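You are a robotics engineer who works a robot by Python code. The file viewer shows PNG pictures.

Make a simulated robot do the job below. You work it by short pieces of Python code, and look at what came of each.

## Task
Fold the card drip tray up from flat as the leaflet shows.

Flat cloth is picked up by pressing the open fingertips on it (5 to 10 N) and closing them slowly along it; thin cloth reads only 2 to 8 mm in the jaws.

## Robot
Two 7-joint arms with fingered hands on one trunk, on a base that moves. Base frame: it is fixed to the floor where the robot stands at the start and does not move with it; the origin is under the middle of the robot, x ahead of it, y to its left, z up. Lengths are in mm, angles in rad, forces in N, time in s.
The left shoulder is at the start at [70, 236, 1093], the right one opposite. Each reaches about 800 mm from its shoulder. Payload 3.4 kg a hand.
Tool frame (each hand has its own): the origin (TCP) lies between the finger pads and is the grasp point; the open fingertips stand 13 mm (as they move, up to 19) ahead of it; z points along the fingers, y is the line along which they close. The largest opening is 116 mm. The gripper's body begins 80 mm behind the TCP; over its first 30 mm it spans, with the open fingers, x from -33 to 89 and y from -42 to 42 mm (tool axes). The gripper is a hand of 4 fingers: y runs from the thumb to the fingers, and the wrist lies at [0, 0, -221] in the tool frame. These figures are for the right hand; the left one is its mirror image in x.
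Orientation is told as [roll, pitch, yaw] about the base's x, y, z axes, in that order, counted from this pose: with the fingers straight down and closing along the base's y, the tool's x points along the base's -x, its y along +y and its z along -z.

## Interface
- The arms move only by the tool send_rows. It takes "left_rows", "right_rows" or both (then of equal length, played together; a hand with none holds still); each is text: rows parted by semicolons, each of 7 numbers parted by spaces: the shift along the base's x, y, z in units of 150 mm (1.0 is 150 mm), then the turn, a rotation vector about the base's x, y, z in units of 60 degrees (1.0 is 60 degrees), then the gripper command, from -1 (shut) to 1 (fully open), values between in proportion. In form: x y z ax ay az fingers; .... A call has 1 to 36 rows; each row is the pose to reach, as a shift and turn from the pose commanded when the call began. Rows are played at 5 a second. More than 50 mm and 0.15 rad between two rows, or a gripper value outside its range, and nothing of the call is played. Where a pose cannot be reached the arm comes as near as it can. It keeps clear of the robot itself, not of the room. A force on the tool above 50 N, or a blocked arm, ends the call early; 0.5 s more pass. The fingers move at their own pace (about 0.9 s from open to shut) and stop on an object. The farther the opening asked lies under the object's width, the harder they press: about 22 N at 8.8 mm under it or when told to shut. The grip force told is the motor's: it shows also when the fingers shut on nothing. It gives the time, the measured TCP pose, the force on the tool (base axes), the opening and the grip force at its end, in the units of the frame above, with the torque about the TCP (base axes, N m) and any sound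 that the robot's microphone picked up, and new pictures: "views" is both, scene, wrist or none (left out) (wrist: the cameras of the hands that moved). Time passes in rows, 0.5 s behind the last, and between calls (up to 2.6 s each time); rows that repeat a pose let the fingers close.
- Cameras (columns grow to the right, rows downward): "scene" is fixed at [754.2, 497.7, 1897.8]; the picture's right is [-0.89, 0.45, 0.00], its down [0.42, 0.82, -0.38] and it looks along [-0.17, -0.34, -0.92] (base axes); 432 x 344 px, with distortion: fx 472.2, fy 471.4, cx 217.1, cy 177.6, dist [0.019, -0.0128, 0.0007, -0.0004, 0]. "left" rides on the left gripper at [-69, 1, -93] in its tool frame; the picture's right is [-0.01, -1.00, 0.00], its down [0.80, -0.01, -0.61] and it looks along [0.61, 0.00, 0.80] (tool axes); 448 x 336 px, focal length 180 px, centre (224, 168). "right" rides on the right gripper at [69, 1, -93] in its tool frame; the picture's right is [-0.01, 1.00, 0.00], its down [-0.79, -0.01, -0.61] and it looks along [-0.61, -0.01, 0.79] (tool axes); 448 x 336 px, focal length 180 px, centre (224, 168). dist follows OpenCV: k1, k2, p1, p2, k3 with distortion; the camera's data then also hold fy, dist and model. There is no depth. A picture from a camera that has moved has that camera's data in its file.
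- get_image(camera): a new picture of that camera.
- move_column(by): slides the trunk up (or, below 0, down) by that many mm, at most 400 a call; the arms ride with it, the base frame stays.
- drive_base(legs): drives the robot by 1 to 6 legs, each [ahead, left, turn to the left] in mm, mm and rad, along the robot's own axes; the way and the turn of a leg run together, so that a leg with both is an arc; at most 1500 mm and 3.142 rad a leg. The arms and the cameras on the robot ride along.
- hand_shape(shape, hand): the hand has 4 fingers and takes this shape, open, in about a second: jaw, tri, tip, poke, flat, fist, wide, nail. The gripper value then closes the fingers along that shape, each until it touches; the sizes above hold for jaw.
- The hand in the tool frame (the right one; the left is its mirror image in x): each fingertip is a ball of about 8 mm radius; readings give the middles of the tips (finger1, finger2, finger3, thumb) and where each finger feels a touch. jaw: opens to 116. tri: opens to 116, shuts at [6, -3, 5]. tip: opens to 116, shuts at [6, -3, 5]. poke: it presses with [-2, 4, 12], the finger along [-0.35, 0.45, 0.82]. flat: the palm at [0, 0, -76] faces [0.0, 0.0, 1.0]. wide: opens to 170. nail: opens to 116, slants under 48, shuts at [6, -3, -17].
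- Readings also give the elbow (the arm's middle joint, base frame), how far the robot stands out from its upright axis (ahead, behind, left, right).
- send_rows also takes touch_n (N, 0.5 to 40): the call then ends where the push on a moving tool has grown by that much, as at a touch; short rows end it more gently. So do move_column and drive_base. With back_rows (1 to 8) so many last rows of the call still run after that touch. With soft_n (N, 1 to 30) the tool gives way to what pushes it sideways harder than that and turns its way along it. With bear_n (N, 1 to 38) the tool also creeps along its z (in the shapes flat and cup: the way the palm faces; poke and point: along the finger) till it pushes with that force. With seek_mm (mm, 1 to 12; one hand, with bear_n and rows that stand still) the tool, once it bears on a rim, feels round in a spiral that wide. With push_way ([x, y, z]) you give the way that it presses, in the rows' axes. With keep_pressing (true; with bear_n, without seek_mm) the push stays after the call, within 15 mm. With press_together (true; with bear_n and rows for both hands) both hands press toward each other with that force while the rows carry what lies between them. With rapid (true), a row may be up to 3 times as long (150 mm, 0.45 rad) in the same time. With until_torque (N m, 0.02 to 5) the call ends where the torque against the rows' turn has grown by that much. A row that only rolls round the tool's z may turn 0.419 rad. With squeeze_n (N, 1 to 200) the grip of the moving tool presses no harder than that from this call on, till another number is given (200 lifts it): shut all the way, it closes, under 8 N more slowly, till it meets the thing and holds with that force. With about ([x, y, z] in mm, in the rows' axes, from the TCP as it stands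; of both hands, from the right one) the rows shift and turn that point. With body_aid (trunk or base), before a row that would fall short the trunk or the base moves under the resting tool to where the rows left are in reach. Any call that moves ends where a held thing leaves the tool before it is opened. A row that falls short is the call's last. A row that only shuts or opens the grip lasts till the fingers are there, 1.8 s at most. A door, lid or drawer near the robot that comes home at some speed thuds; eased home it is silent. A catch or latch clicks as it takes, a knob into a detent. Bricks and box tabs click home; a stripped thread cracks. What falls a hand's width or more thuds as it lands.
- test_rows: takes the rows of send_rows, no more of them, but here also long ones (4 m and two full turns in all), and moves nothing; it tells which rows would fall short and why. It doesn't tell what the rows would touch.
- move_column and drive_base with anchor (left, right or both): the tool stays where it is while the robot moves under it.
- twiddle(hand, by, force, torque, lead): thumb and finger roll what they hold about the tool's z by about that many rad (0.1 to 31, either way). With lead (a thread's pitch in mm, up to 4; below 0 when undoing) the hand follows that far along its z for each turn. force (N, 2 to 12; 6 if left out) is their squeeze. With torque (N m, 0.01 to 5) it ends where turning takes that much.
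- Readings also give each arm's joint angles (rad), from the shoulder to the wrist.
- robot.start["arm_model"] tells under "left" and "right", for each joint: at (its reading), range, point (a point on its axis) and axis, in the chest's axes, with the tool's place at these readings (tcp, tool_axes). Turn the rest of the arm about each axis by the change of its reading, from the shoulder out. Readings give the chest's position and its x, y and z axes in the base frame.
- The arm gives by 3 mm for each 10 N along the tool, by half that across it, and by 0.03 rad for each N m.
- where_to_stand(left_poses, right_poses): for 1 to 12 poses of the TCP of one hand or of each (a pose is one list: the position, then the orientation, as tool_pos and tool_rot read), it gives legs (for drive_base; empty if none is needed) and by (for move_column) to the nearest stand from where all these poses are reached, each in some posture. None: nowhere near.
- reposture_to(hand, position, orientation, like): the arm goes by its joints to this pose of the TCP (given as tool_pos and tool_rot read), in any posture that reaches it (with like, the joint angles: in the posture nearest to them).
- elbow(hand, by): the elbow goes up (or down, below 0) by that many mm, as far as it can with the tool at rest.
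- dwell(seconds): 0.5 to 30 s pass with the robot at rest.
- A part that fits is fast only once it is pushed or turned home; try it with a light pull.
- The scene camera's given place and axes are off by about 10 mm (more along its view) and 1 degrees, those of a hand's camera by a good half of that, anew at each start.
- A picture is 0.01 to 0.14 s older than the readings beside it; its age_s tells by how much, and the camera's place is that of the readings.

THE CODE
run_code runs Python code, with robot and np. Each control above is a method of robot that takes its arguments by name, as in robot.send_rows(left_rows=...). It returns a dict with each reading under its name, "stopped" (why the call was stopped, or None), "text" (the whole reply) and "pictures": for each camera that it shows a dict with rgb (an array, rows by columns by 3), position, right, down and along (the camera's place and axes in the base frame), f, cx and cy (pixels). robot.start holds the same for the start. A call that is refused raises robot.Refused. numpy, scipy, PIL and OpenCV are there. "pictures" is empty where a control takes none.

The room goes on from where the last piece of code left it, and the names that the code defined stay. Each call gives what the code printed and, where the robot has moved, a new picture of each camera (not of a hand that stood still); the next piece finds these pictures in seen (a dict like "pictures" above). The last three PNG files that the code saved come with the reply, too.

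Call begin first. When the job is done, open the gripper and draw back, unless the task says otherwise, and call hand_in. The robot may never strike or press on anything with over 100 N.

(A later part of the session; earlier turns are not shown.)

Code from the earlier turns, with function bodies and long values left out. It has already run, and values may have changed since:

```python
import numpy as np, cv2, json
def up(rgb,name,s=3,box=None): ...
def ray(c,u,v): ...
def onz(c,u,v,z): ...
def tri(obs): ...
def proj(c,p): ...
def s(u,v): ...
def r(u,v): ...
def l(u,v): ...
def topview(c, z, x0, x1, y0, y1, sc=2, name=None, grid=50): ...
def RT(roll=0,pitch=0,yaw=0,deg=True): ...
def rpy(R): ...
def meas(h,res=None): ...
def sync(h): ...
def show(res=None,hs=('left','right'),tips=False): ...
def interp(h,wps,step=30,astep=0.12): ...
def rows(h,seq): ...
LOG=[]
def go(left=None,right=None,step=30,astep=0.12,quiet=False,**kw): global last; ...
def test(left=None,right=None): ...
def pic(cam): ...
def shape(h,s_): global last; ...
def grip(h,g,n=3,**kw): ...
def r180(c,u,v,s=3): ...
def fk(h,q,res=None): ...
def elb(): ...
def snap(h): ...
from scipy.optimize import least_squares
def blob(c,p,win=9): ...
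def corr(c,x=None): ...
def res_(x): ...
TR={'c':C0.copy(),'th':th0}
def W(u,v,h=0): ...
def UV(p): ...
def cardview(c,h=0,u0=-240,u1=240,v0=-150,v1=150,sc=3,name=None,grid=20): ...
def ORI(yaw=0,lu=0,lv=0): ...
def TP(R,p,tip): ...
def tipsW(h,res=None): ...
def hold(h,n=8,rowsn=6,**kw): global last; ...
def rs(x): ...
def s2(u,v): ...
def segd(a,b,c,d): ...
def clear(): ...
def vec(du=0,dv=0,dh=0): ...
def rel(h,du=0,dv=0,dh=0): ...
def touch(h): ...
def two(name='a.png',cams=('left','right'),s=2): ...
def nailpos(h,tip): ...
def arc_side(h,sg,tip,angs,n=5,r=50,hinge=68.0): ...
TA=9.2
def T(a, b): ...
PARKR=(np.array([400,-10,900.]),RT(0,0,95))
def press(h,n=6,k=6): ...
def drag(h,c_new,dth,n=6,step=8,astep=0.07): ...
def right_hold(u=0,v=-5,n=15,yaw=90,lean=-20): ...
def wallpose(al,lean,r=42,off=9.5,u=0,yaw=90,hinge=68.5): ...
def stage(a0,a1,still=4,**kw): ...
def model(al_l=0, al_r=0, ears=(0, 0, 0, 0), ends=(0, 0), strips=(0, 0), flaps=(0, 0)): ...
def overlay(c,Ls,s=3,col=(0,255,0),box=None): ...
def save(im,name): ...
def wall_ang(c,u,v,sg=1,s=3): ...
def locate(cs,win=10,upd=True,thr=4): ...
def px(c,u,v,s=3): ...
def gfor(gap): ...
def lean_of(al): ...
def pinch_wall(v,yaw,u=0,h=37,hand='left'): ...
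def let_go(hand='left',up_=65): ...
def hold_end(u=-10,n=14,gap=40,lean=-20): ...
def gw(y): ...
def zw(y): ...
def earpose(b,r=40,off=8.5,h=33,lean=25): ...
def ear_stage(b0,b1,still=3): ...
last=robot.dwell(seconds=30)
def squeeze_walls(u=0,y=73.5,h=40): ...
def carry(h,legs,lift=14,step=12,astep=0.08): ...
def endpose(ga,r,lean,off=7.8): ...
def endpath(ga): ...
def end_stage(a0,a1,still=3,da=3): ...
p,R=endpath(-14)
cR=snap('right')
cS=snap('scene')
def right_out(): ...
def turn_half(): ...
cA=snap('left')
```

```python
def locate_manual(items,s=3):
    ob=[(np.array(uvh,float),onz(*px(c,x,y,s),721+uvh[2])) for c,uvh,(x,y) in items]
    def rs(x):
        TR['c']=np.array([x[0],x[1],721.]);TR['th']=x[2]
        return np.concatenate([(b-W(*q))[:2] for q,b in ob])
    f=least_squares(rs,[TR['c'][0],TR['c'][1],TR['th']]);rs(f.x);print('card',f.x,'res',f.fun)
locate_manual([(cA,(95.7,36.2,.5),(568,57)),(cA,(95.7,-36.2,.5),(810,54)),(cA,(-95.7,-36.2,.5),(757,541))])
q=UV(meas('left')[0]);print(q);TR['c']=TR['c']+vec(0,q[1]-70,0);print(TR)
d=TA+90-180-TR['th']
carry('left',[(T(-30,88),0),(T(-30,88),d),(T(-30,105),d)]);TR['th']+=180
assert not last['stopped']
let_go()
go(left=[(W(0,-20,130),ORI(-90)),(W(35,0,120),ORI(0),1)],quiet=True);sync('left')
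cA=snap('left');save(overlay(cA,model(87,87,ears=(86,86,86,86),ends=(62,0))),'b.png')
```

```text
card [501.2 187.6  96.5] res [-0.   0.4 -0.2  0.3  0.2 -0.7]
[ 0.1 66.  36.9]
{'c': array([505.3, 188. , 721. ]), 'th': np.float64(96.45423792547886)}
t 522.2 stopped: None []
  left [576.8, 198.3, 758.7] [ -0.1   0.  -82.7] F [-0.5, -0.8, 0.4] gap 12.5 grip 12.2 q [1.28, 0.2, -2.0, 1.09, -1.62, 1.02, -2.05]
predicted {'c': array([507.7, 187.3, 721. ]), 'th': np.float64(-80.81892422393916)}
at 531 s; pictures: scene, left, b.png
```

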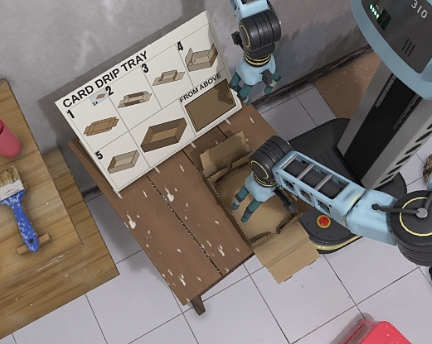

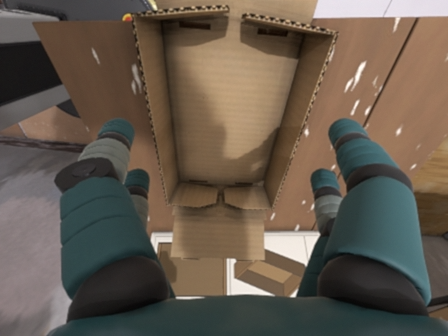

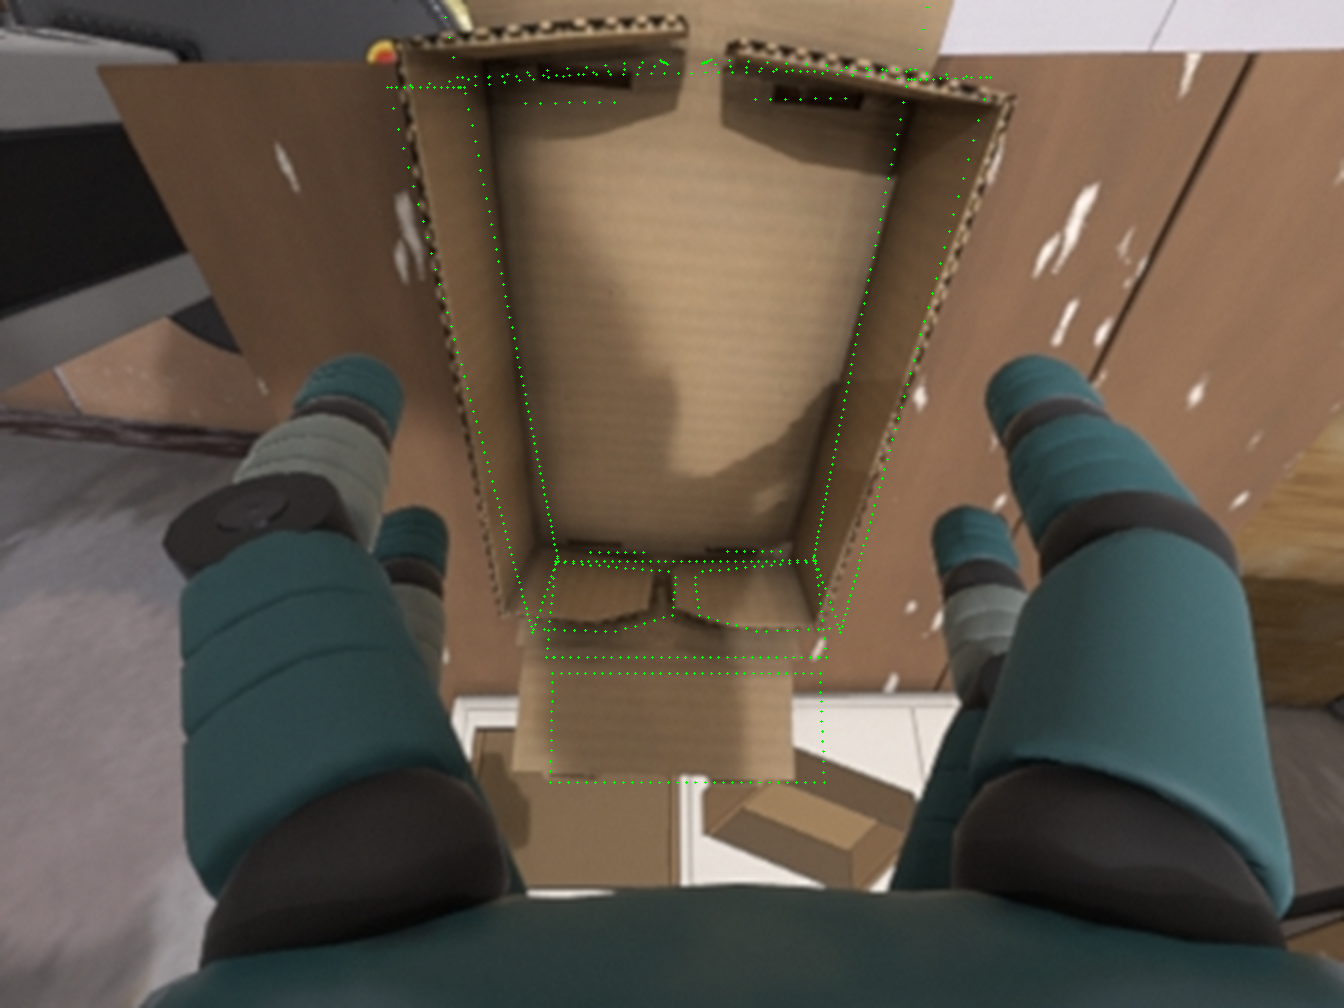

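```python
locate_manual([(cA,(95.7,36.2,.5),(585,78)),(cA,(95.7,-36.2,.5),(817,98)),(cA,(-95.7,36.2,.5),(593,544)),(cA,(-95.7,-36.2,.5),(733,551))])
go(left=[(W(0,0,120),ORI(0))],quiet=True)
shape('left','wide');grip('left',1,5)
def squeeze_walls(u=0,y=82,h=40):
    sync('left');R=ORI(0)
    go(left=[(TP(R,W(u,0,h+50),[0,0,zw(93)]),R,1),(TP(R,W(u,0,h),[0,0,zw(93)]),R,1)],step=15,quiet=True)
    go(left=[(TP(R,W(u,0,h),[0,0,zw(yy)]),R,gw(yy)) for yy in np.linspace(93,y,6)]+[(None,None,None,4)],squeeze_n=6);touch('left');print(tipsW('left'))
    sync('left')
    go(left=[(TP(R,W(u,0,h),[0,0,zw(93)]),R,1,4),(None,None,None,3)],quiet=True);sync('left')
    go(left=[(TP(R,W(u,0,h+50),[0,0,zw(93)]),R,1),(W(35,0,120),R,1)],quiet=True);sync('left')
squeeze_walls(y=79)
cA=snap('left');save(overlay(cA,model(90,90,ears=(86,86,86,86),ends=(62,0))),'a.png')
cardview(corr(cA),h=49.3,v0=-100,v1=100,u0=-100,u1=140,sc=4,grid=10,name='b.png')
```

```text
card [504.3 189.9  94.3] res [ 0.3  0.1 -0.1  0.4 -0.7 -0.7  0.5  0.3]
wide [[-19.2, 92.8, -13.4], [19.4, 94.4, -13.6], [19.0, -92.1, -12.4], [-19.1, -94.6, -12.9]] 168.7
left 1 [[-18.3, 94.2, -12.9], [19.4, 94.4, -13.6], [19.0, -92.1, -12.4], [-18.5, -94.7, -13.7]] gap 169.0 grip 0.0
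t 539.4 stopped: None []
  left [504.6, 190.3, 756.9] [ 0.  -0.3 94.3] F [0.0, -0.2, 0.7] gap 144.6 grip 5.3 q [1.31, 0.3, -2.05, 1.45, -1.8, 1.01, 1.35]
touch [[-18.8, 69.7, -12.7], [18.6, 68.5, -13.3], [19.1, -68.9, -13.0], [-18.0, -68.5, -13.0]] mean [0.07, 0.0, 0.55]
[[ 19.3  78.6  40.4]
 [-18.7  79.2  38.4]
 [-18.9 -80.5  40.3]
 [ 19.6 -79.4  40.2]]
at 542 s; pictures: scene, left, a.png, b.png
```

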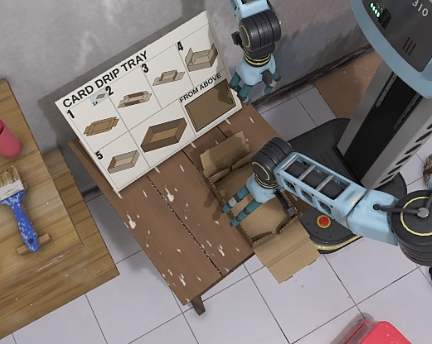

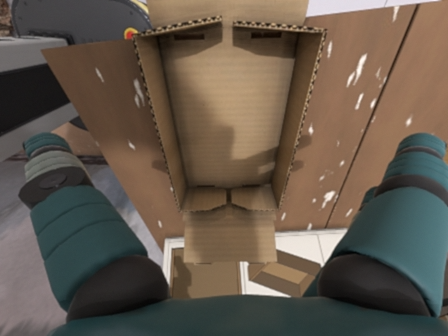

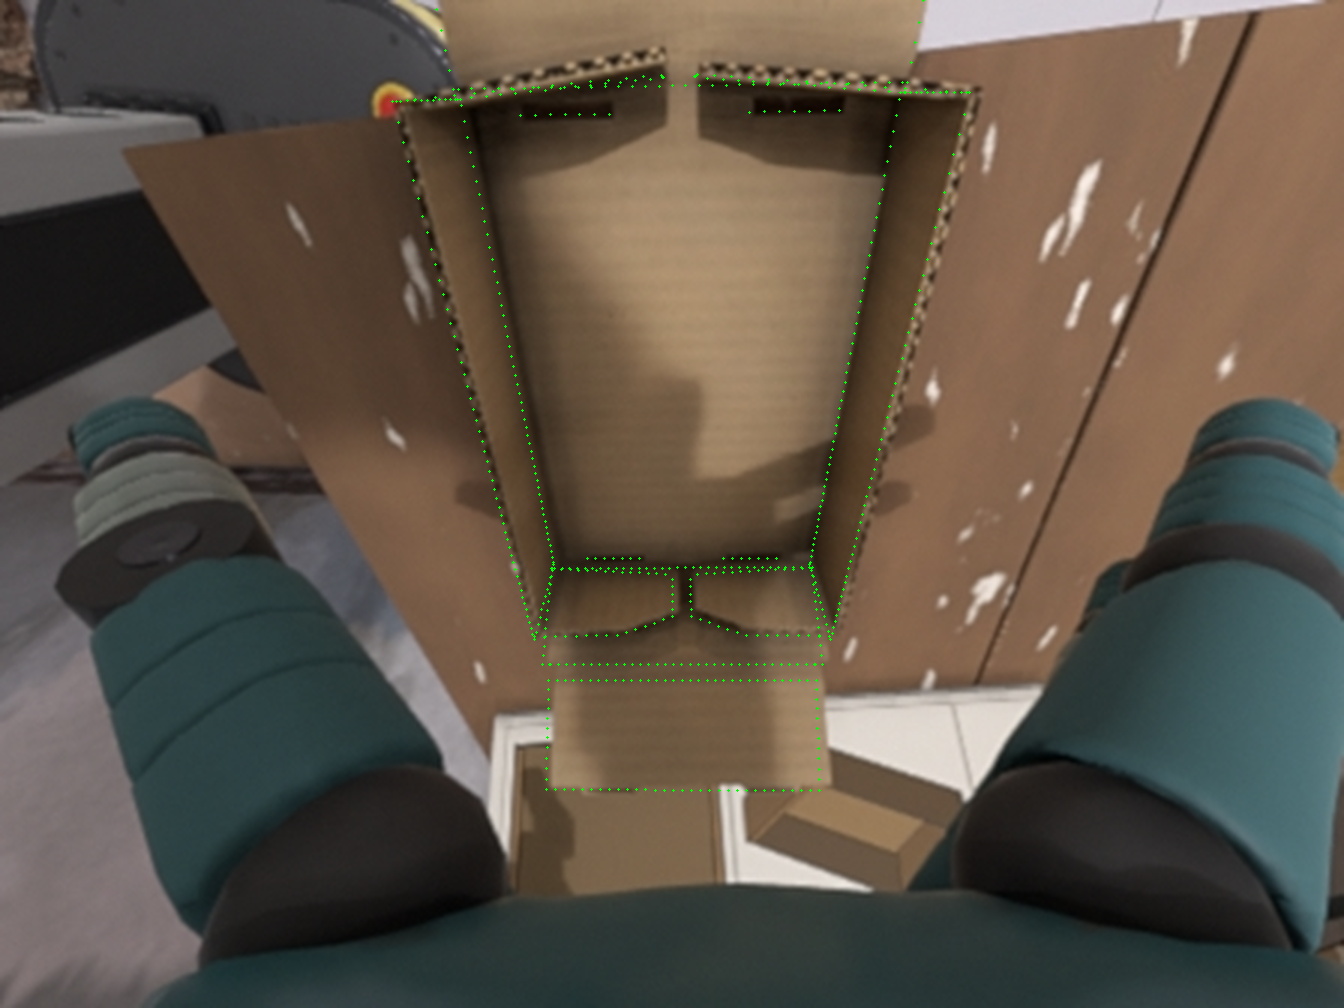

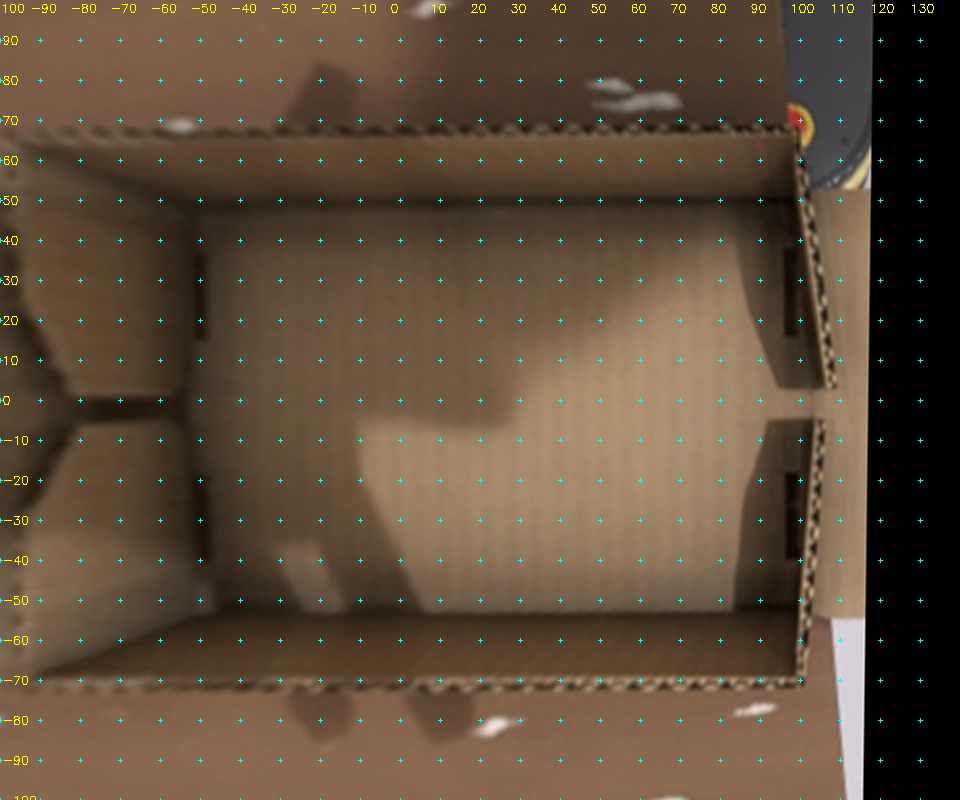

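```python
TR['c']=TR['c']+vec(0,-1.3,0)
go(left=[(W(150,0,140),ORI(0,20,0)),(W(230,0,90),ORI(0,30,0))],quiet=True);sync('left')
shape('left','jaw');grip('left',gfor(94),5,squeeze_n=200)
hold_end(u=-25,n=18)
p,R=endpath(-14)
go(left=[(p+vec(50,0,60),R),(p+vec(40,0,0),R),(p,R)],step=15);sync('left');print(tipsW('left'))
end_stage(-14,45)
if not last['stopped']: end_stage(45,72,da=1.5)
if not last['stopped']: end_stage(72,88)
for k in range(5):
    go(left=[(rel('left',-1.5,0,0),None,None,2),(None,None,None,3)],quiet=True)
    F=last['left_mean force'];print(F,tipsW('left')[1:3].ravel(),last.get('right_mean force'),last.get('left_touch'))
    if F[1]>5.5: break
two('a.png')
save(overlay(snap('right'),model(89,89,ears=(88,88,88,88),ends=(62,90))),'c.png')
```

```text
jaw [[-19.0, 67.7, 4.3], [18.6, 68.6, 3.9], [19.0, -66.8, 4.0], [-19.4, -66.5, 4.1]] 115.9
left 0.6206896551724137 [[-19.7, 55.2, 5.3], [18.2, 55.6, 5.7], [18.5, -54.9, 3.9], [-19.8, -54.7, 4.5]] gap 93.9 grip 0.1
t 553.3 stopped: None []
  right [506.9, 181.8, 742.4] [ -0.2 -19.5  94. ] F [-3.7, -0.8, 19.9] gap 39.4 grip 0.1 q [1.15, 0.16, -1.94, 1.2, -1.64, 0.74, 1.0]
[[-24.4  27.6  11.6]
 [ 10.1  27.8  23.4]
 [ 10.8 -29.2  23.8]
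 [-23.6 -27.7  10.6]]
right arm axis to leaflet top: 155
t 556.8 stopped: None []
  left [489.7, 394.5, 678.0] [ 0.2 50.2 94.4] F [0.3, 0.6, 0.6] gap 93.9 grip 0.0 q [0.7, 0.73, -1.65, 0.7, -0.36, 1.02, -0.77]
[[213.6  55.8 -61.4]
 [189.1  56.2 -32.5]
 [190.2 -54.3 -31.4]
 [214.3 -54.1 -61.2]]
45 F [0.09, 0.71, -1.27] R [1.67, -0.56, 18.88] None [None, None, [24.3, -59.3, 9.8], None]
   [171.6  56.5  58.4 173.4 -53.9  59.9]
72 F [-0.38, 2.8, 0.38] R [1.19, -0.62, 16.83] None [None, None, [22.6, -62.1, 11.3], None]
   [121.6  56.9  33.5 123.5 -53.6  35.1]
88 F [-0.13, 5.25, -1.79] R [1.41, -2.12, 16.9] None [None, None, [23.6, -61.1, 11.8], None]
   [112.2  55.7  36.8 114.1 -54.8  37.9]
[-0.36, 8.56, -0.53] [112.   56.2  37.  112.8 -54.6  37.8] [1.92, -2.35, 16.85] [None, [22.7, 60.8, 11.7], [22.7, -61.2, 12.2], None]
at 569 s; pictures: scene, right, left, a.png, c.png
```

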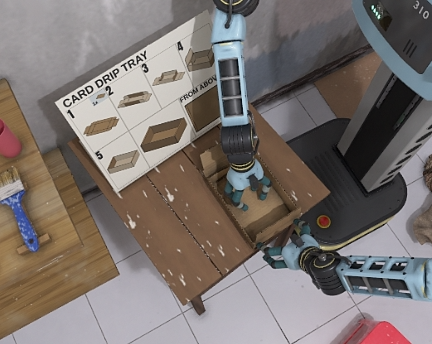

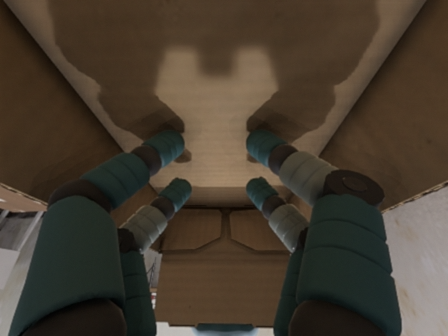

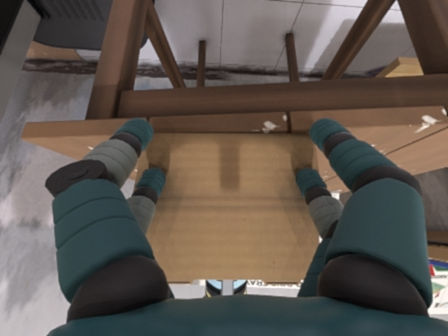

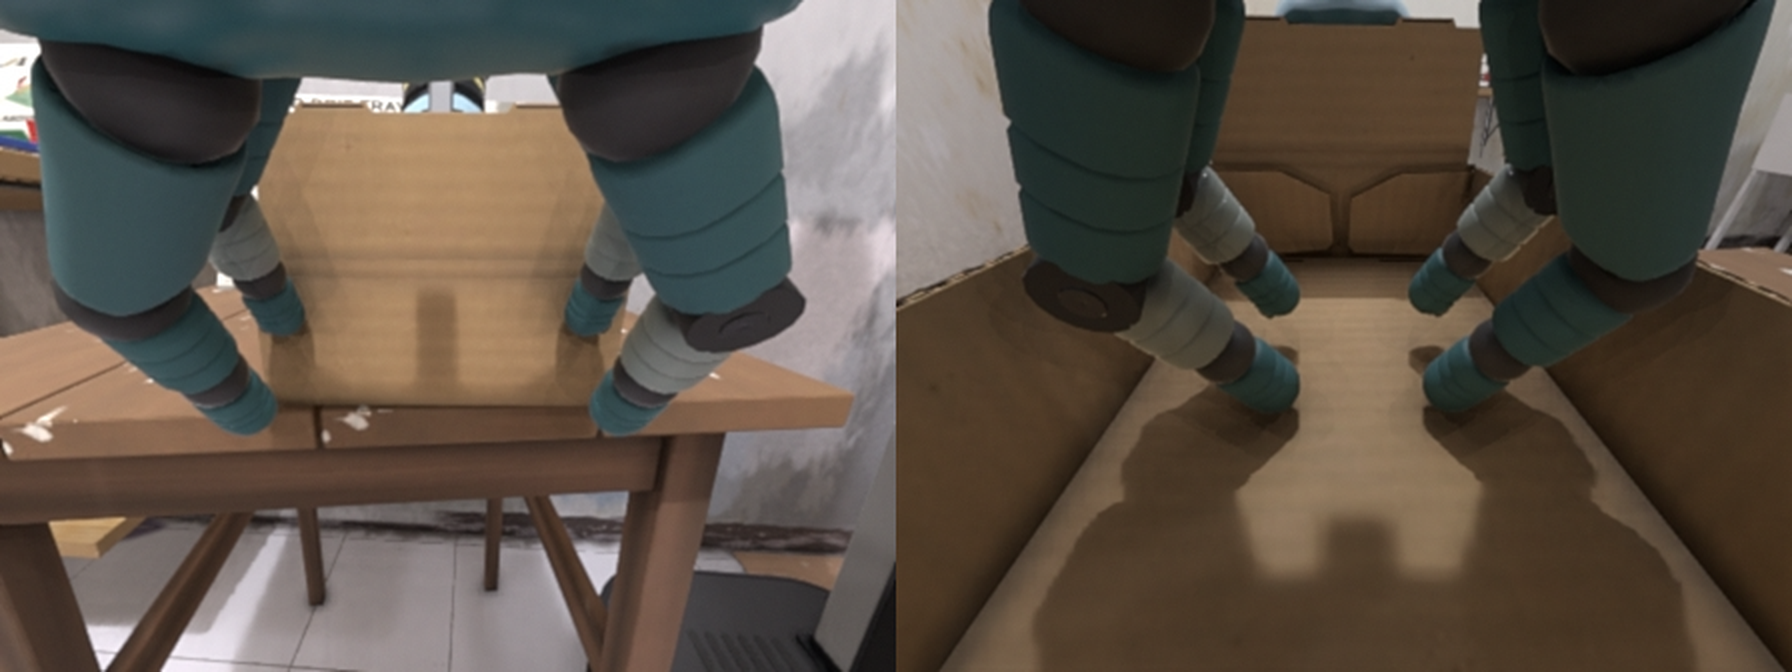

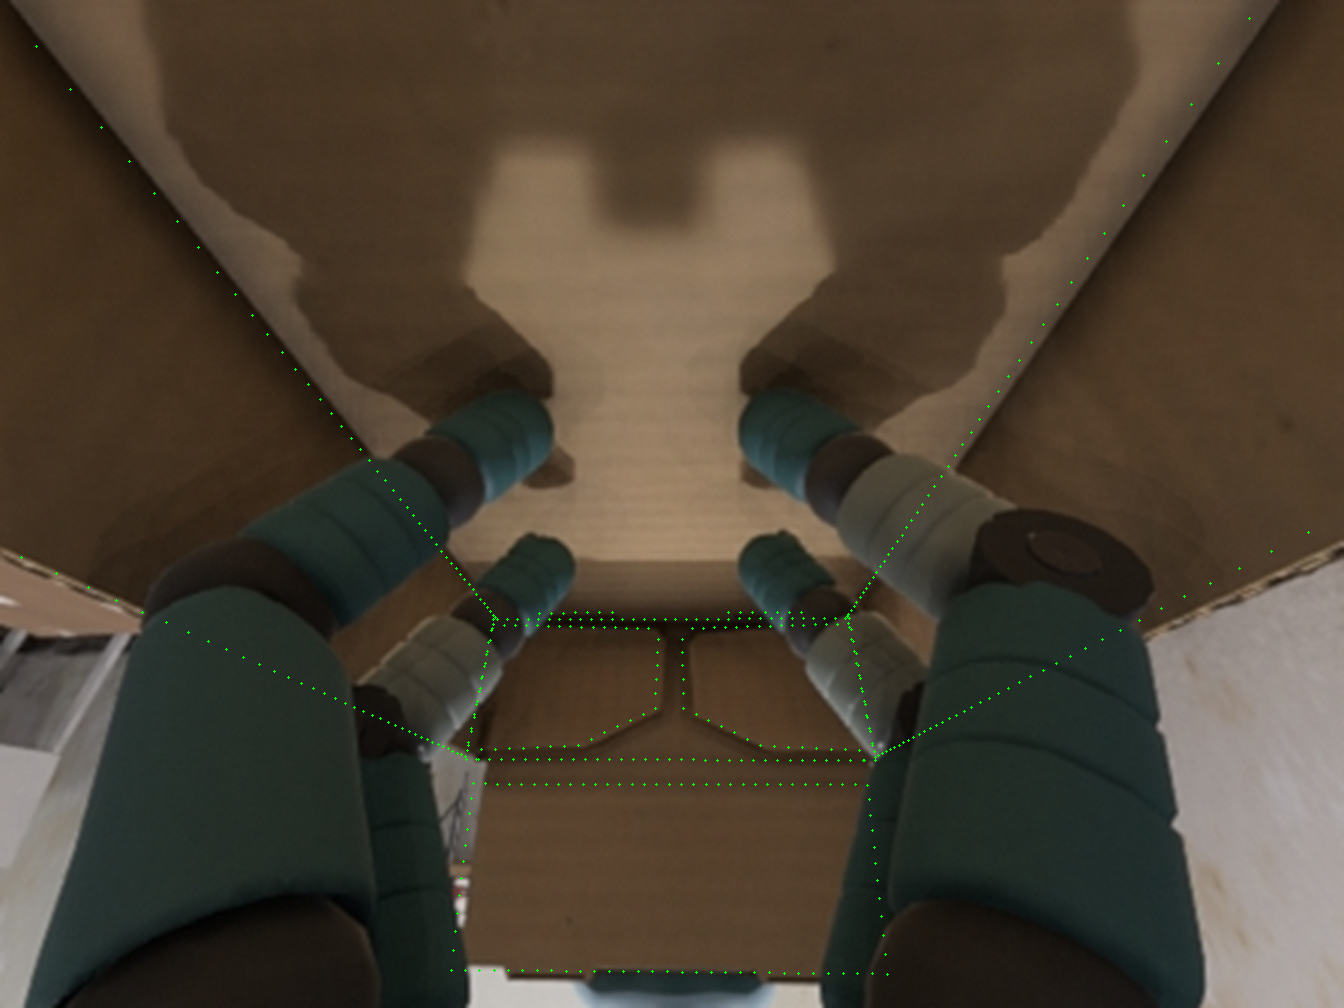

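```python
go(left=[endpath(80),endpath(72),(endpath(72)[0]+vec(50,0,10),None),(endpath(72)[0]+vec(80,0,100),ORI(0,25,0))],step=10,quiet=True);sync('left')
go(left=[(W(150,0,170),ORI(-45,15,0)),(W(125,0,150),ORI(-90,10,0),1)],quiet=True);sync('left')
cA=snap('left');save(overlay(cA,model(89,89,ears=(88,88,88,88),ends=(62,62))),'a.png')
save(overlay(snap('right'),model(89,89,ears=(88,88,88,88),ends=(62,62))),'c.png');show(hs=['right'])
```

```text
t 576.8 stopped: None []
  right [507.4, 182.0, 740.4] [ -0.5 -19.3  94.1] F [2.2, -1.6, 18.4] gap 38.8 grip 0.4 q [1.15, 0.16, -1.94, 1.21, -1.65, 0.73, 1.01]
at 577 s; pictures: scene, left, a.png, c.png
```

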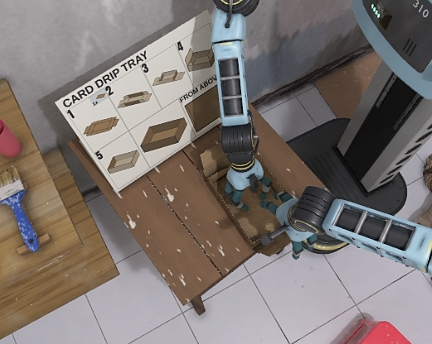

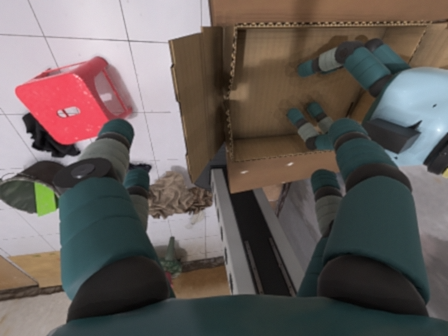

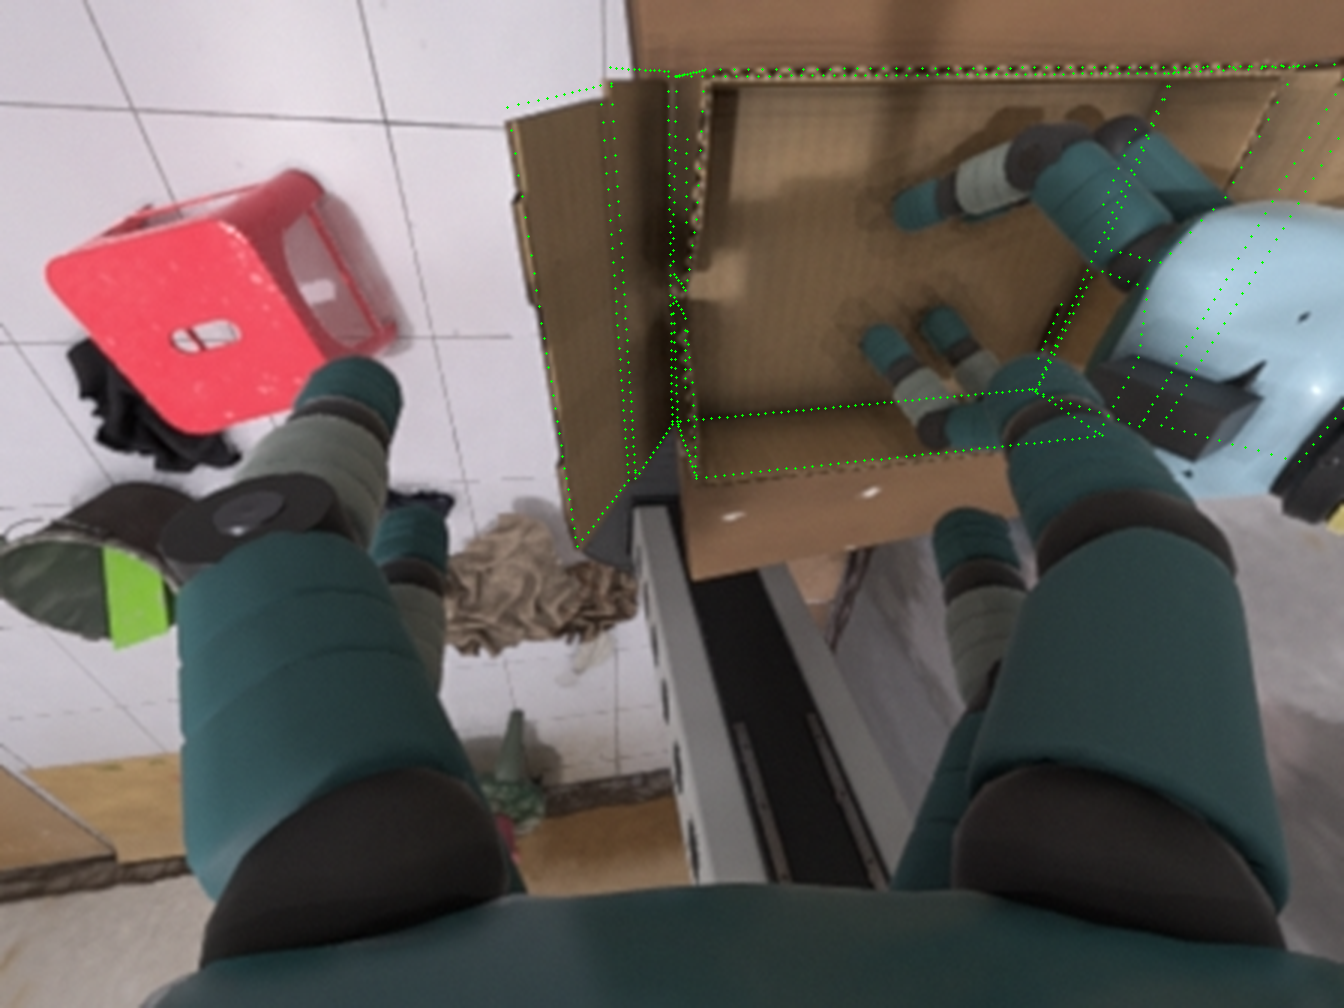

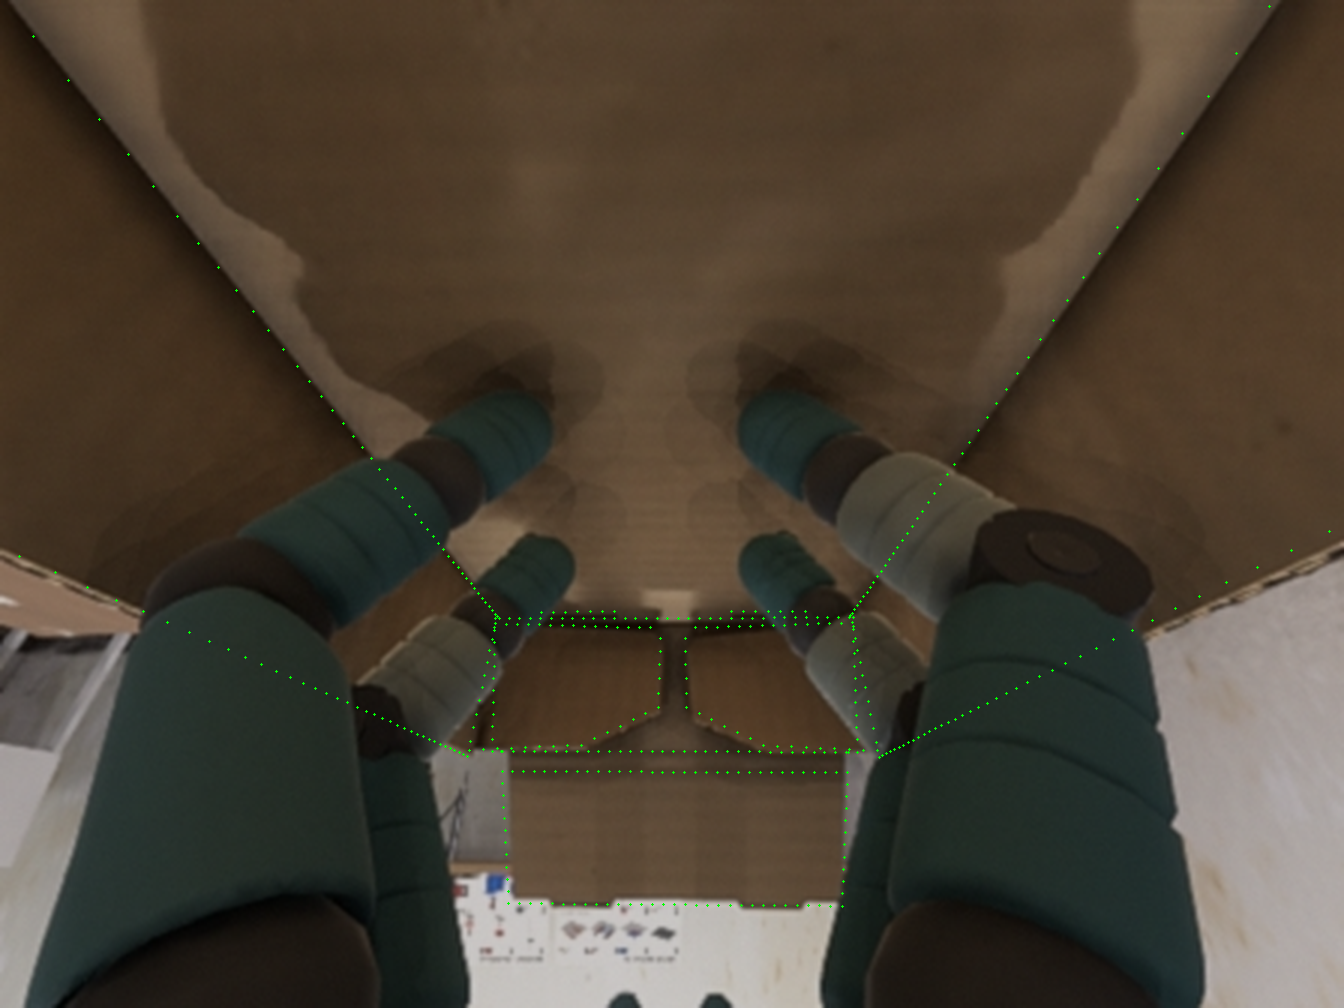

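```python
TR['c']=TR['c']+vec(0,1.0,0)
def e_(a): a=np.radians(a);return np.array([np.cos(a),np.sin(a)])
UO=111.0
def rollpose(t):
    # t<0: raise the wall; t>=0: roll angle
    ga=np.interp(t,[-45,0,25],[50,80,91]);be=max(t,0) if t>0 else 0
    r=np.interp(t,[90,180],[33,28]);off=np.interp(t,[0,100,180],[8.3,8.5,7.0])
    I=np.array([102.5,-0.7])+50.5*e_(ga)+7.5*e_(ga+be/2)+r*e_(ga+be)+off*e_(ga+be-90)
    lean=np.interp(t,[-45,0,30,60,90,120,150,180],[52,46,38,26,16,12,8,0])
    if t>=90: gap=(UO-I[0])/np.cos(np.radians(lean))-16
    else:
        g90=(UO-64)/np.cos(np.radians(16))-16
        gap=np.interp(t,[-45,0,30,60,90],[90,82,65,48,g90])
    R=ORI(-90,lean,0)
    return TP(R,W(I[0],0,I[1]),[0,-(gap/2+8),4.7]),R,gfor(gap)
for t in(-45,0,30,60,90,120,150,165,180):
    p,R,g=rollpose(t);gap=(g+1)*58
    print(t,UV(p+R@[0,-(gap/2+8),4.7]),UV(p+R@[0,(gap/2+8),4.7]),round(gap,1))
def roll_stage(t0,t1,still=4,dt=3,**kw):
    n=max(1,int(abs(t1-t0)/dt))
    go(left=[rollpose(t) for t in np.linspace(t0,t1,n+1)[1:]]+[(None,None,None,still)],quiet=True,**kw)
    print(t1,'F',last.get('left_mean force'),'grip',last['left_grip_force'],'gap',last['left_finger_gap'],'R',last.get('right_mean force'),last['stopped'],last.get('left_touch'),[(k,v) for k,v in last.items() if 'sound' in k or 'hear' in k]);print('  ',tipsW('left').ravel())
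p,R,g=rollpose(-45)
test(left=[(p+vec(20,0,0),R,g),rollpose(0),rollpose(90),rollpose(180)])
go(left=[(W(230,0,130),ORI(-90,35,0),g),(p+vec(25,0,0),R,g),(p,R,g)],step=20);sync('left');print(tipsW('left'))
roll_stage(-45,0);roll_stage(0,45);two('a.png');roll_stage(45,90);two('b.png')
```

```text
-45 [167.4  -0.   63.7] [232.6   0.  -19.9] 90.0
0 [126.5  -0.   87.5] [194.6   0.   17. ] 82.0
30 [89.7  0.  89.6] [153.5   0.   39.7] 65.0
60 [73.   0.  79.6] [130.5   0.   51.5] 48.0
90 [63.1 -0.  62.9] [111.   -0.   49.2] 33.9
120 [64.  -0.  44.3] [111.   -0.   34.3] 32.0
150 [73.3 -0.  29.3] [111.  -0.  24.] 22.0
165 [80.1  0.  24.4] [111.   -0.   22.3] 14.9
180 [87.6  0.  21.5] [111.    0.   21.5] 7.4
every row is in reach
left fingertips at the last pose, as now bent (base frame): [[512.0, 356.0, 744.0], [474.0, 353.0, 744.0], [484.0, 222.0, 743.0], [522.0, 224.0, 742.0]]
t 580.1 stopped: None []
  left [490.3, 393.0, 746.0] [-51.8   0.1   4.4] F [1.3, 0.1, 0.5] gap 89.3 grip 0.0 q [0.88, 0.97, -1.78, 1.11, -0.34, 0.92, -2.24]
[[232.1 -20.2 -20.3]
 [232.3  18.  -20.3]
 [167.2  17.9  63.6]
 [168.2 -20.   64.2]]
0 F [-0.02, 0.59, -0.28] grip 0.2 gap 81.5 R [2.07, -1.88, 16.77] None [None, None, None, [-22.3, -53.5, 12.3]] []
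   [194.7 -19.7  17.6 193.8  18.8  17.9 124.9  18.2  88.4 124.6 -19.   89.1]
45 F [-0.37, 2.44, 1.37] grip 0.1 gap 57.7 R [1.42, -2.15, 17.6] None [None, None, None, [-17.7, -41.3, 13.0]] []
   [142.5 -18.8  47.2 143.   17.9  48.   81.5  18.7  87.   80.3 -19.1  86.2]
90 F [-0.82, 3.09, 9.34] grip 0.0 gap 35.7 R [1.68, -1.15, 17.97] stopped in row 19 (left hand): the held thing left the tool; the commanded pose is now the measured one [None, None, None, [-18.1, -26.3, 13.7]] []
   [113.6 -18.4  53.2 114.   20.   53.7  61.6  20.5  67.9  63.3 -17.7  67.7]
at 593 s; pictures: scene, left, a.png, b.png
```

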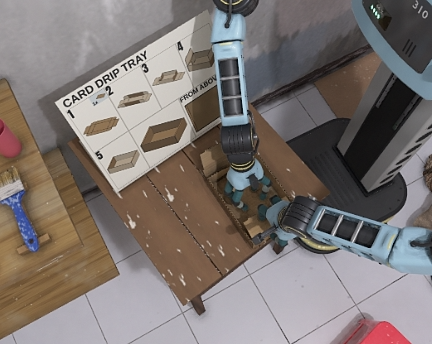

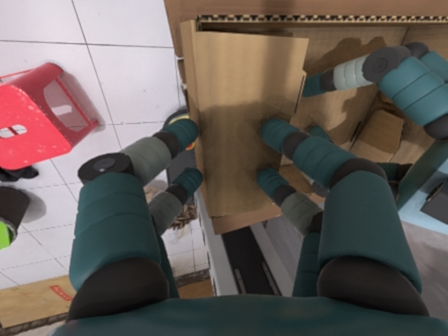

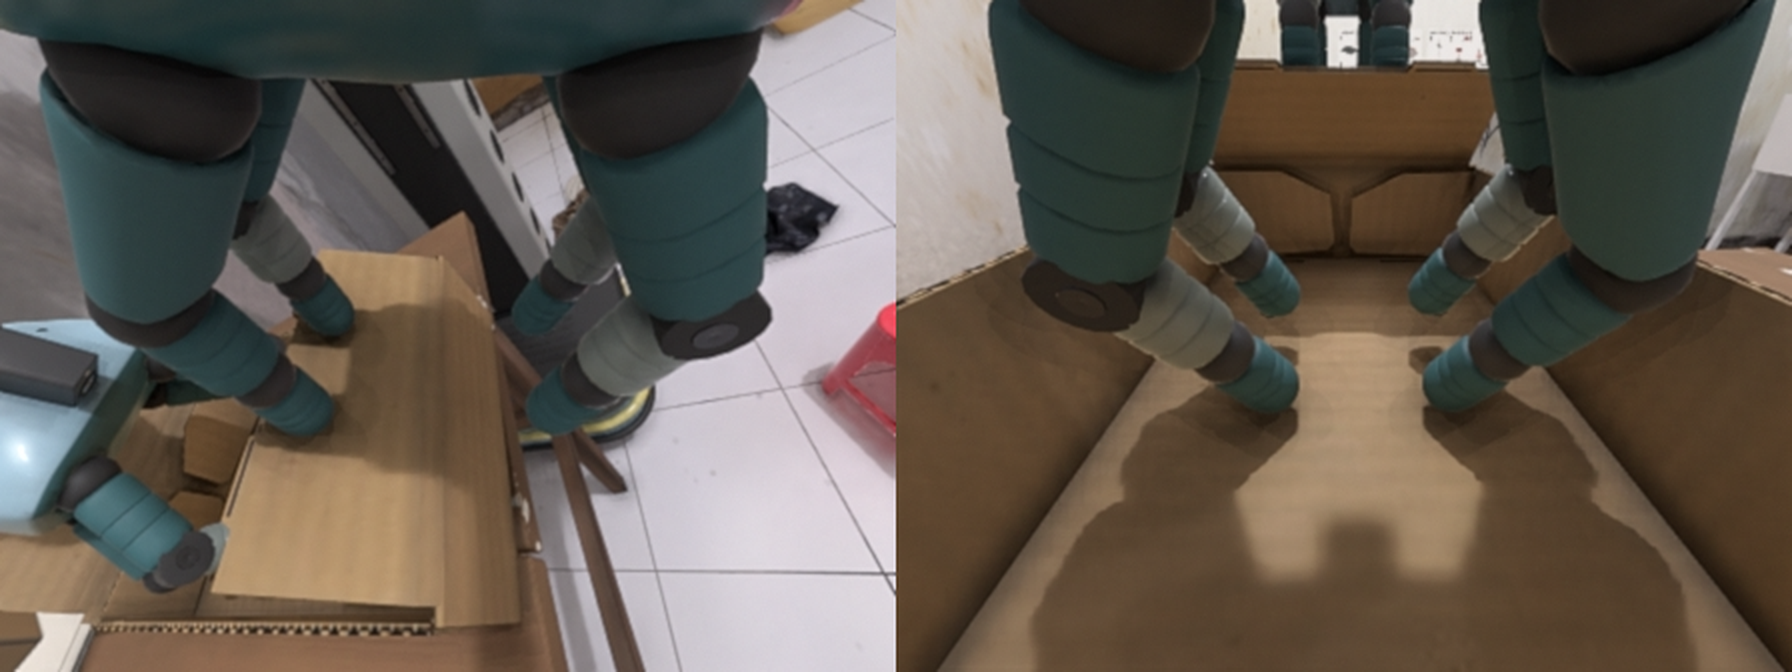

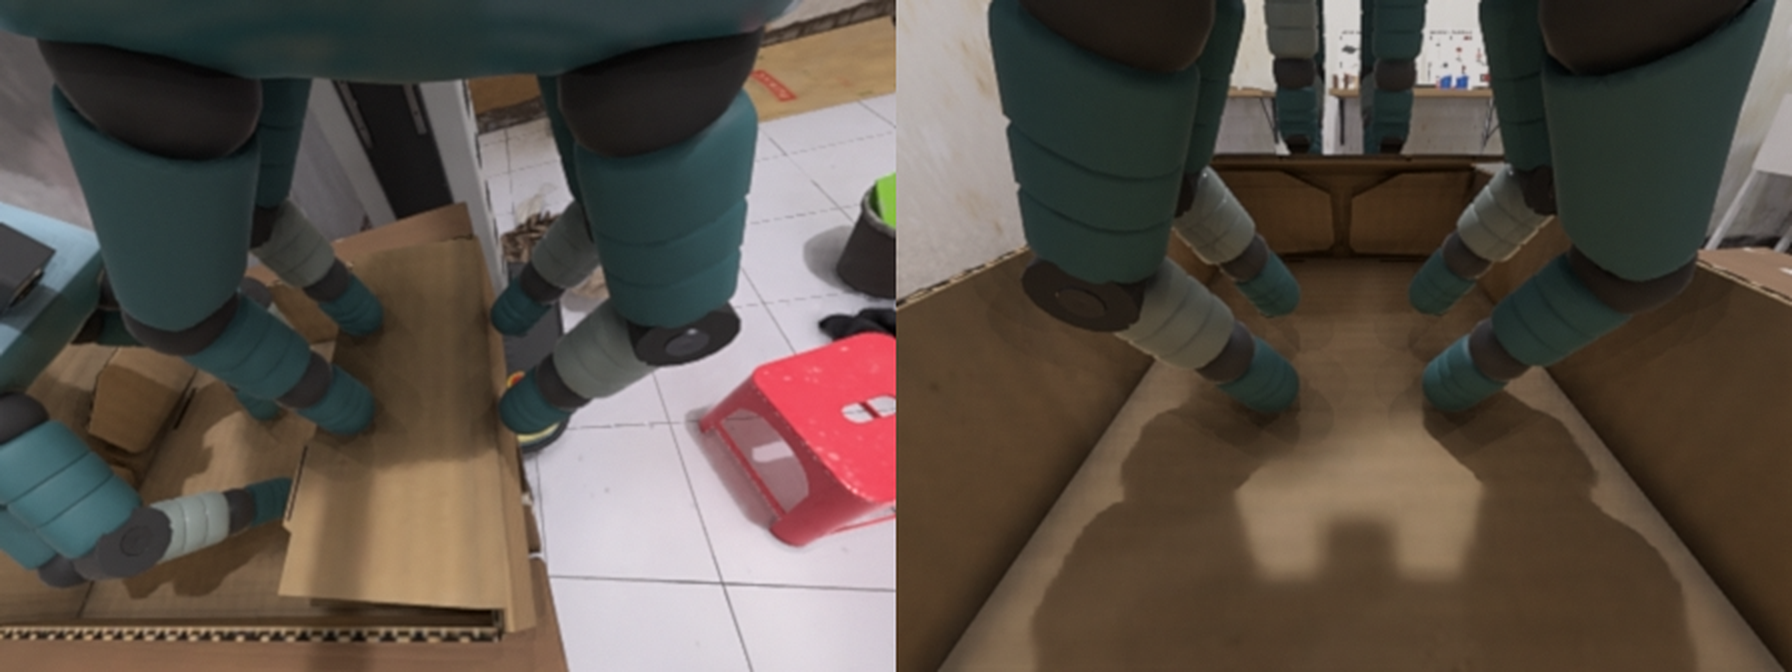

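```python
print(LOG[-1])
last=robot.dwell(seconds=1);print(last['text'])
cA=snap('left');cR=snap('right')
M=model(89,89,ears=(90,90,90,90),ends=(62,90),strips=(0,45),flaps=(0,42))
save(overlay(cA,M,s=4,box=(120,0,380,260)),'a.png');save(overlay(cR,M,s=6,box=(120,180,330,300)),'b.png')
up(cA['rgb'],'c.png',8,(160,0,330,100))
```

```text
time_s: 592.9
left_tool_pos: [497.1, 278.1, 786.8]
left_tool_rot: [-0.282, -0.004, 0.079]
left_contact_force: [0.0, 0.6, 2.3]
left_mean force: [-0.82, 3.09, 9.34]
left_wrist_torque: [-0.1, -0.04, 0.03]
left_finger_gap: 35.7
left_grip_force: 0.0
left_shape: jaw
left_fingertips: [[-19.3, 27.6, 5.2], [19.1, 28.0, 4.4], [19.7, -26.3, 5.4], [-18.5, -24.7, 5.3]]
left_touch: [-, -, -, [-18.1, -26.3, 13.7]]
left_joint angles: [1.475, 0.754, -2.201, 1.747, -1.634, 0.651, -0.517]
left_elbow: [357.8, 537.1, 1192.9]
right_tool_pos: [507.5, 182.0, 740.4]
right_tool_rot: [-0.008, -0.34, 1.644]
right_contact_force: [0.8, -1.7, 18.8]
right_mean force: [1.68, -1.15, 17.97]
right_still pressing with: 18
right_wrist_torque: [-0.34, -0.27, 0.01]
right_finger_gap: 38.8
right_grip_force: 0.4
right_shape: jaw
right_fingertips: [[18.3, 24.2, 3.5], [-19.3, 26.3, 5.0], [-18.5, -27.2, 3.4], [17.9, -26.2, 4.2]]
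right_touch: [[22.7, 25.3, 11.5], -, -, [23.4, -28.9, 13.2]]
right_joint angles: [1.157, 0.161, -1.943, 1.216, -1.649, 0.737, 1.009]
right_elbow: [392.7, -122.3, 1113.1]
left joints allow a turn about the tool's z of: [2.443, -3.491]
trunk travel left (down, up): [-736.0, 204.0]
robot x, y, heading: [71.9, 128.6, 0.0]
stands out: [514.0, 263.0, 484.0, 327.0]
chest position: [76.5, 131.5, 1229.1]
chest axes: [[1.0, -0.0021, -0.0009], [0.0021, 1.0, -0.0005], [0.0009, 0.0005, 1.0]]
stopped in row 19 (left hand): the held thing left the tool; the commanded pose is now the measured one
time_s: 593.9
left_tool_pos: [497.0, 277.8, 787.2]
left_tool_rot: [-0.283, -0.004, 0.079]
left_contact_force: [0.0, -0.5, 2.1]
left_mean force: [-0.07, -0.2, 1.76]
left_wrist_torque: [-0.06, 0.02, 0.01]
left_finger_gap: 34.6
left_grip_force: 0.0
left_shape: jaw
left_fingertips: [[-19.0, 25.4, 4.6], [19.1, 25.0, 3.9], [19.7, -26.3, 5.4], [-18.5, -24.1, 4.0]]
left_touch: [-, -, [19.8, -28.2, 13.8], [-17.1, -27.1, 14.2]]
left_joint angles: [1.475, 0.754, -2.199, 1.747, -1.63, 0.649, -0.52]
left_elbow: [357.8, 537.1, 1192.9]
right_tool_pos: [507.4, 182.0, 740.5]
right_tool_rot: [-0.01, -0.34, 1.644]
right_contact_force: [0.8, -1.5, 19.0]
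right_mean force: [1.22, -1.57, 18.61]
right_still pressing with: 18
right_wrist_torque: [-0.35, -0.26, 0.02]
right_finger_gap: 38.8
right_grip_force: 0.4
right_shape: jaw
right_fingertips: [[18.3, 24.2, 3.5], [-19.3, 26.3, 5.0], [-18.5, -27.2, 3.4], [17.9, -26.2, 4.2]]
right_touch: [[22.9, 26.5, 11.3], -, -, [23.1, -29.1, 13.0]]
right_joint angles: [1.157, 0.161, -1.943, 1.216, -1.649, 0.737, 1.009]
right_elbow: [392.7, -122.3, 1113.1]
trunk travel left (down, up): [-736.0, 204.0]
robot x, y, heading: [72.0, 128.7, 0.0]
stands out: [514.0, 263.0, 484.0, 327.0]
chest position: [76.5, 131.3, 1229.3]
chest axes: [[1.0, -0.002, -0.0009], [0.002, 1.0, -0.0002], [0.0009, 0.0002, 1.0]]
at 594 s; pictures: scene, a.png, b.png, c.png
```

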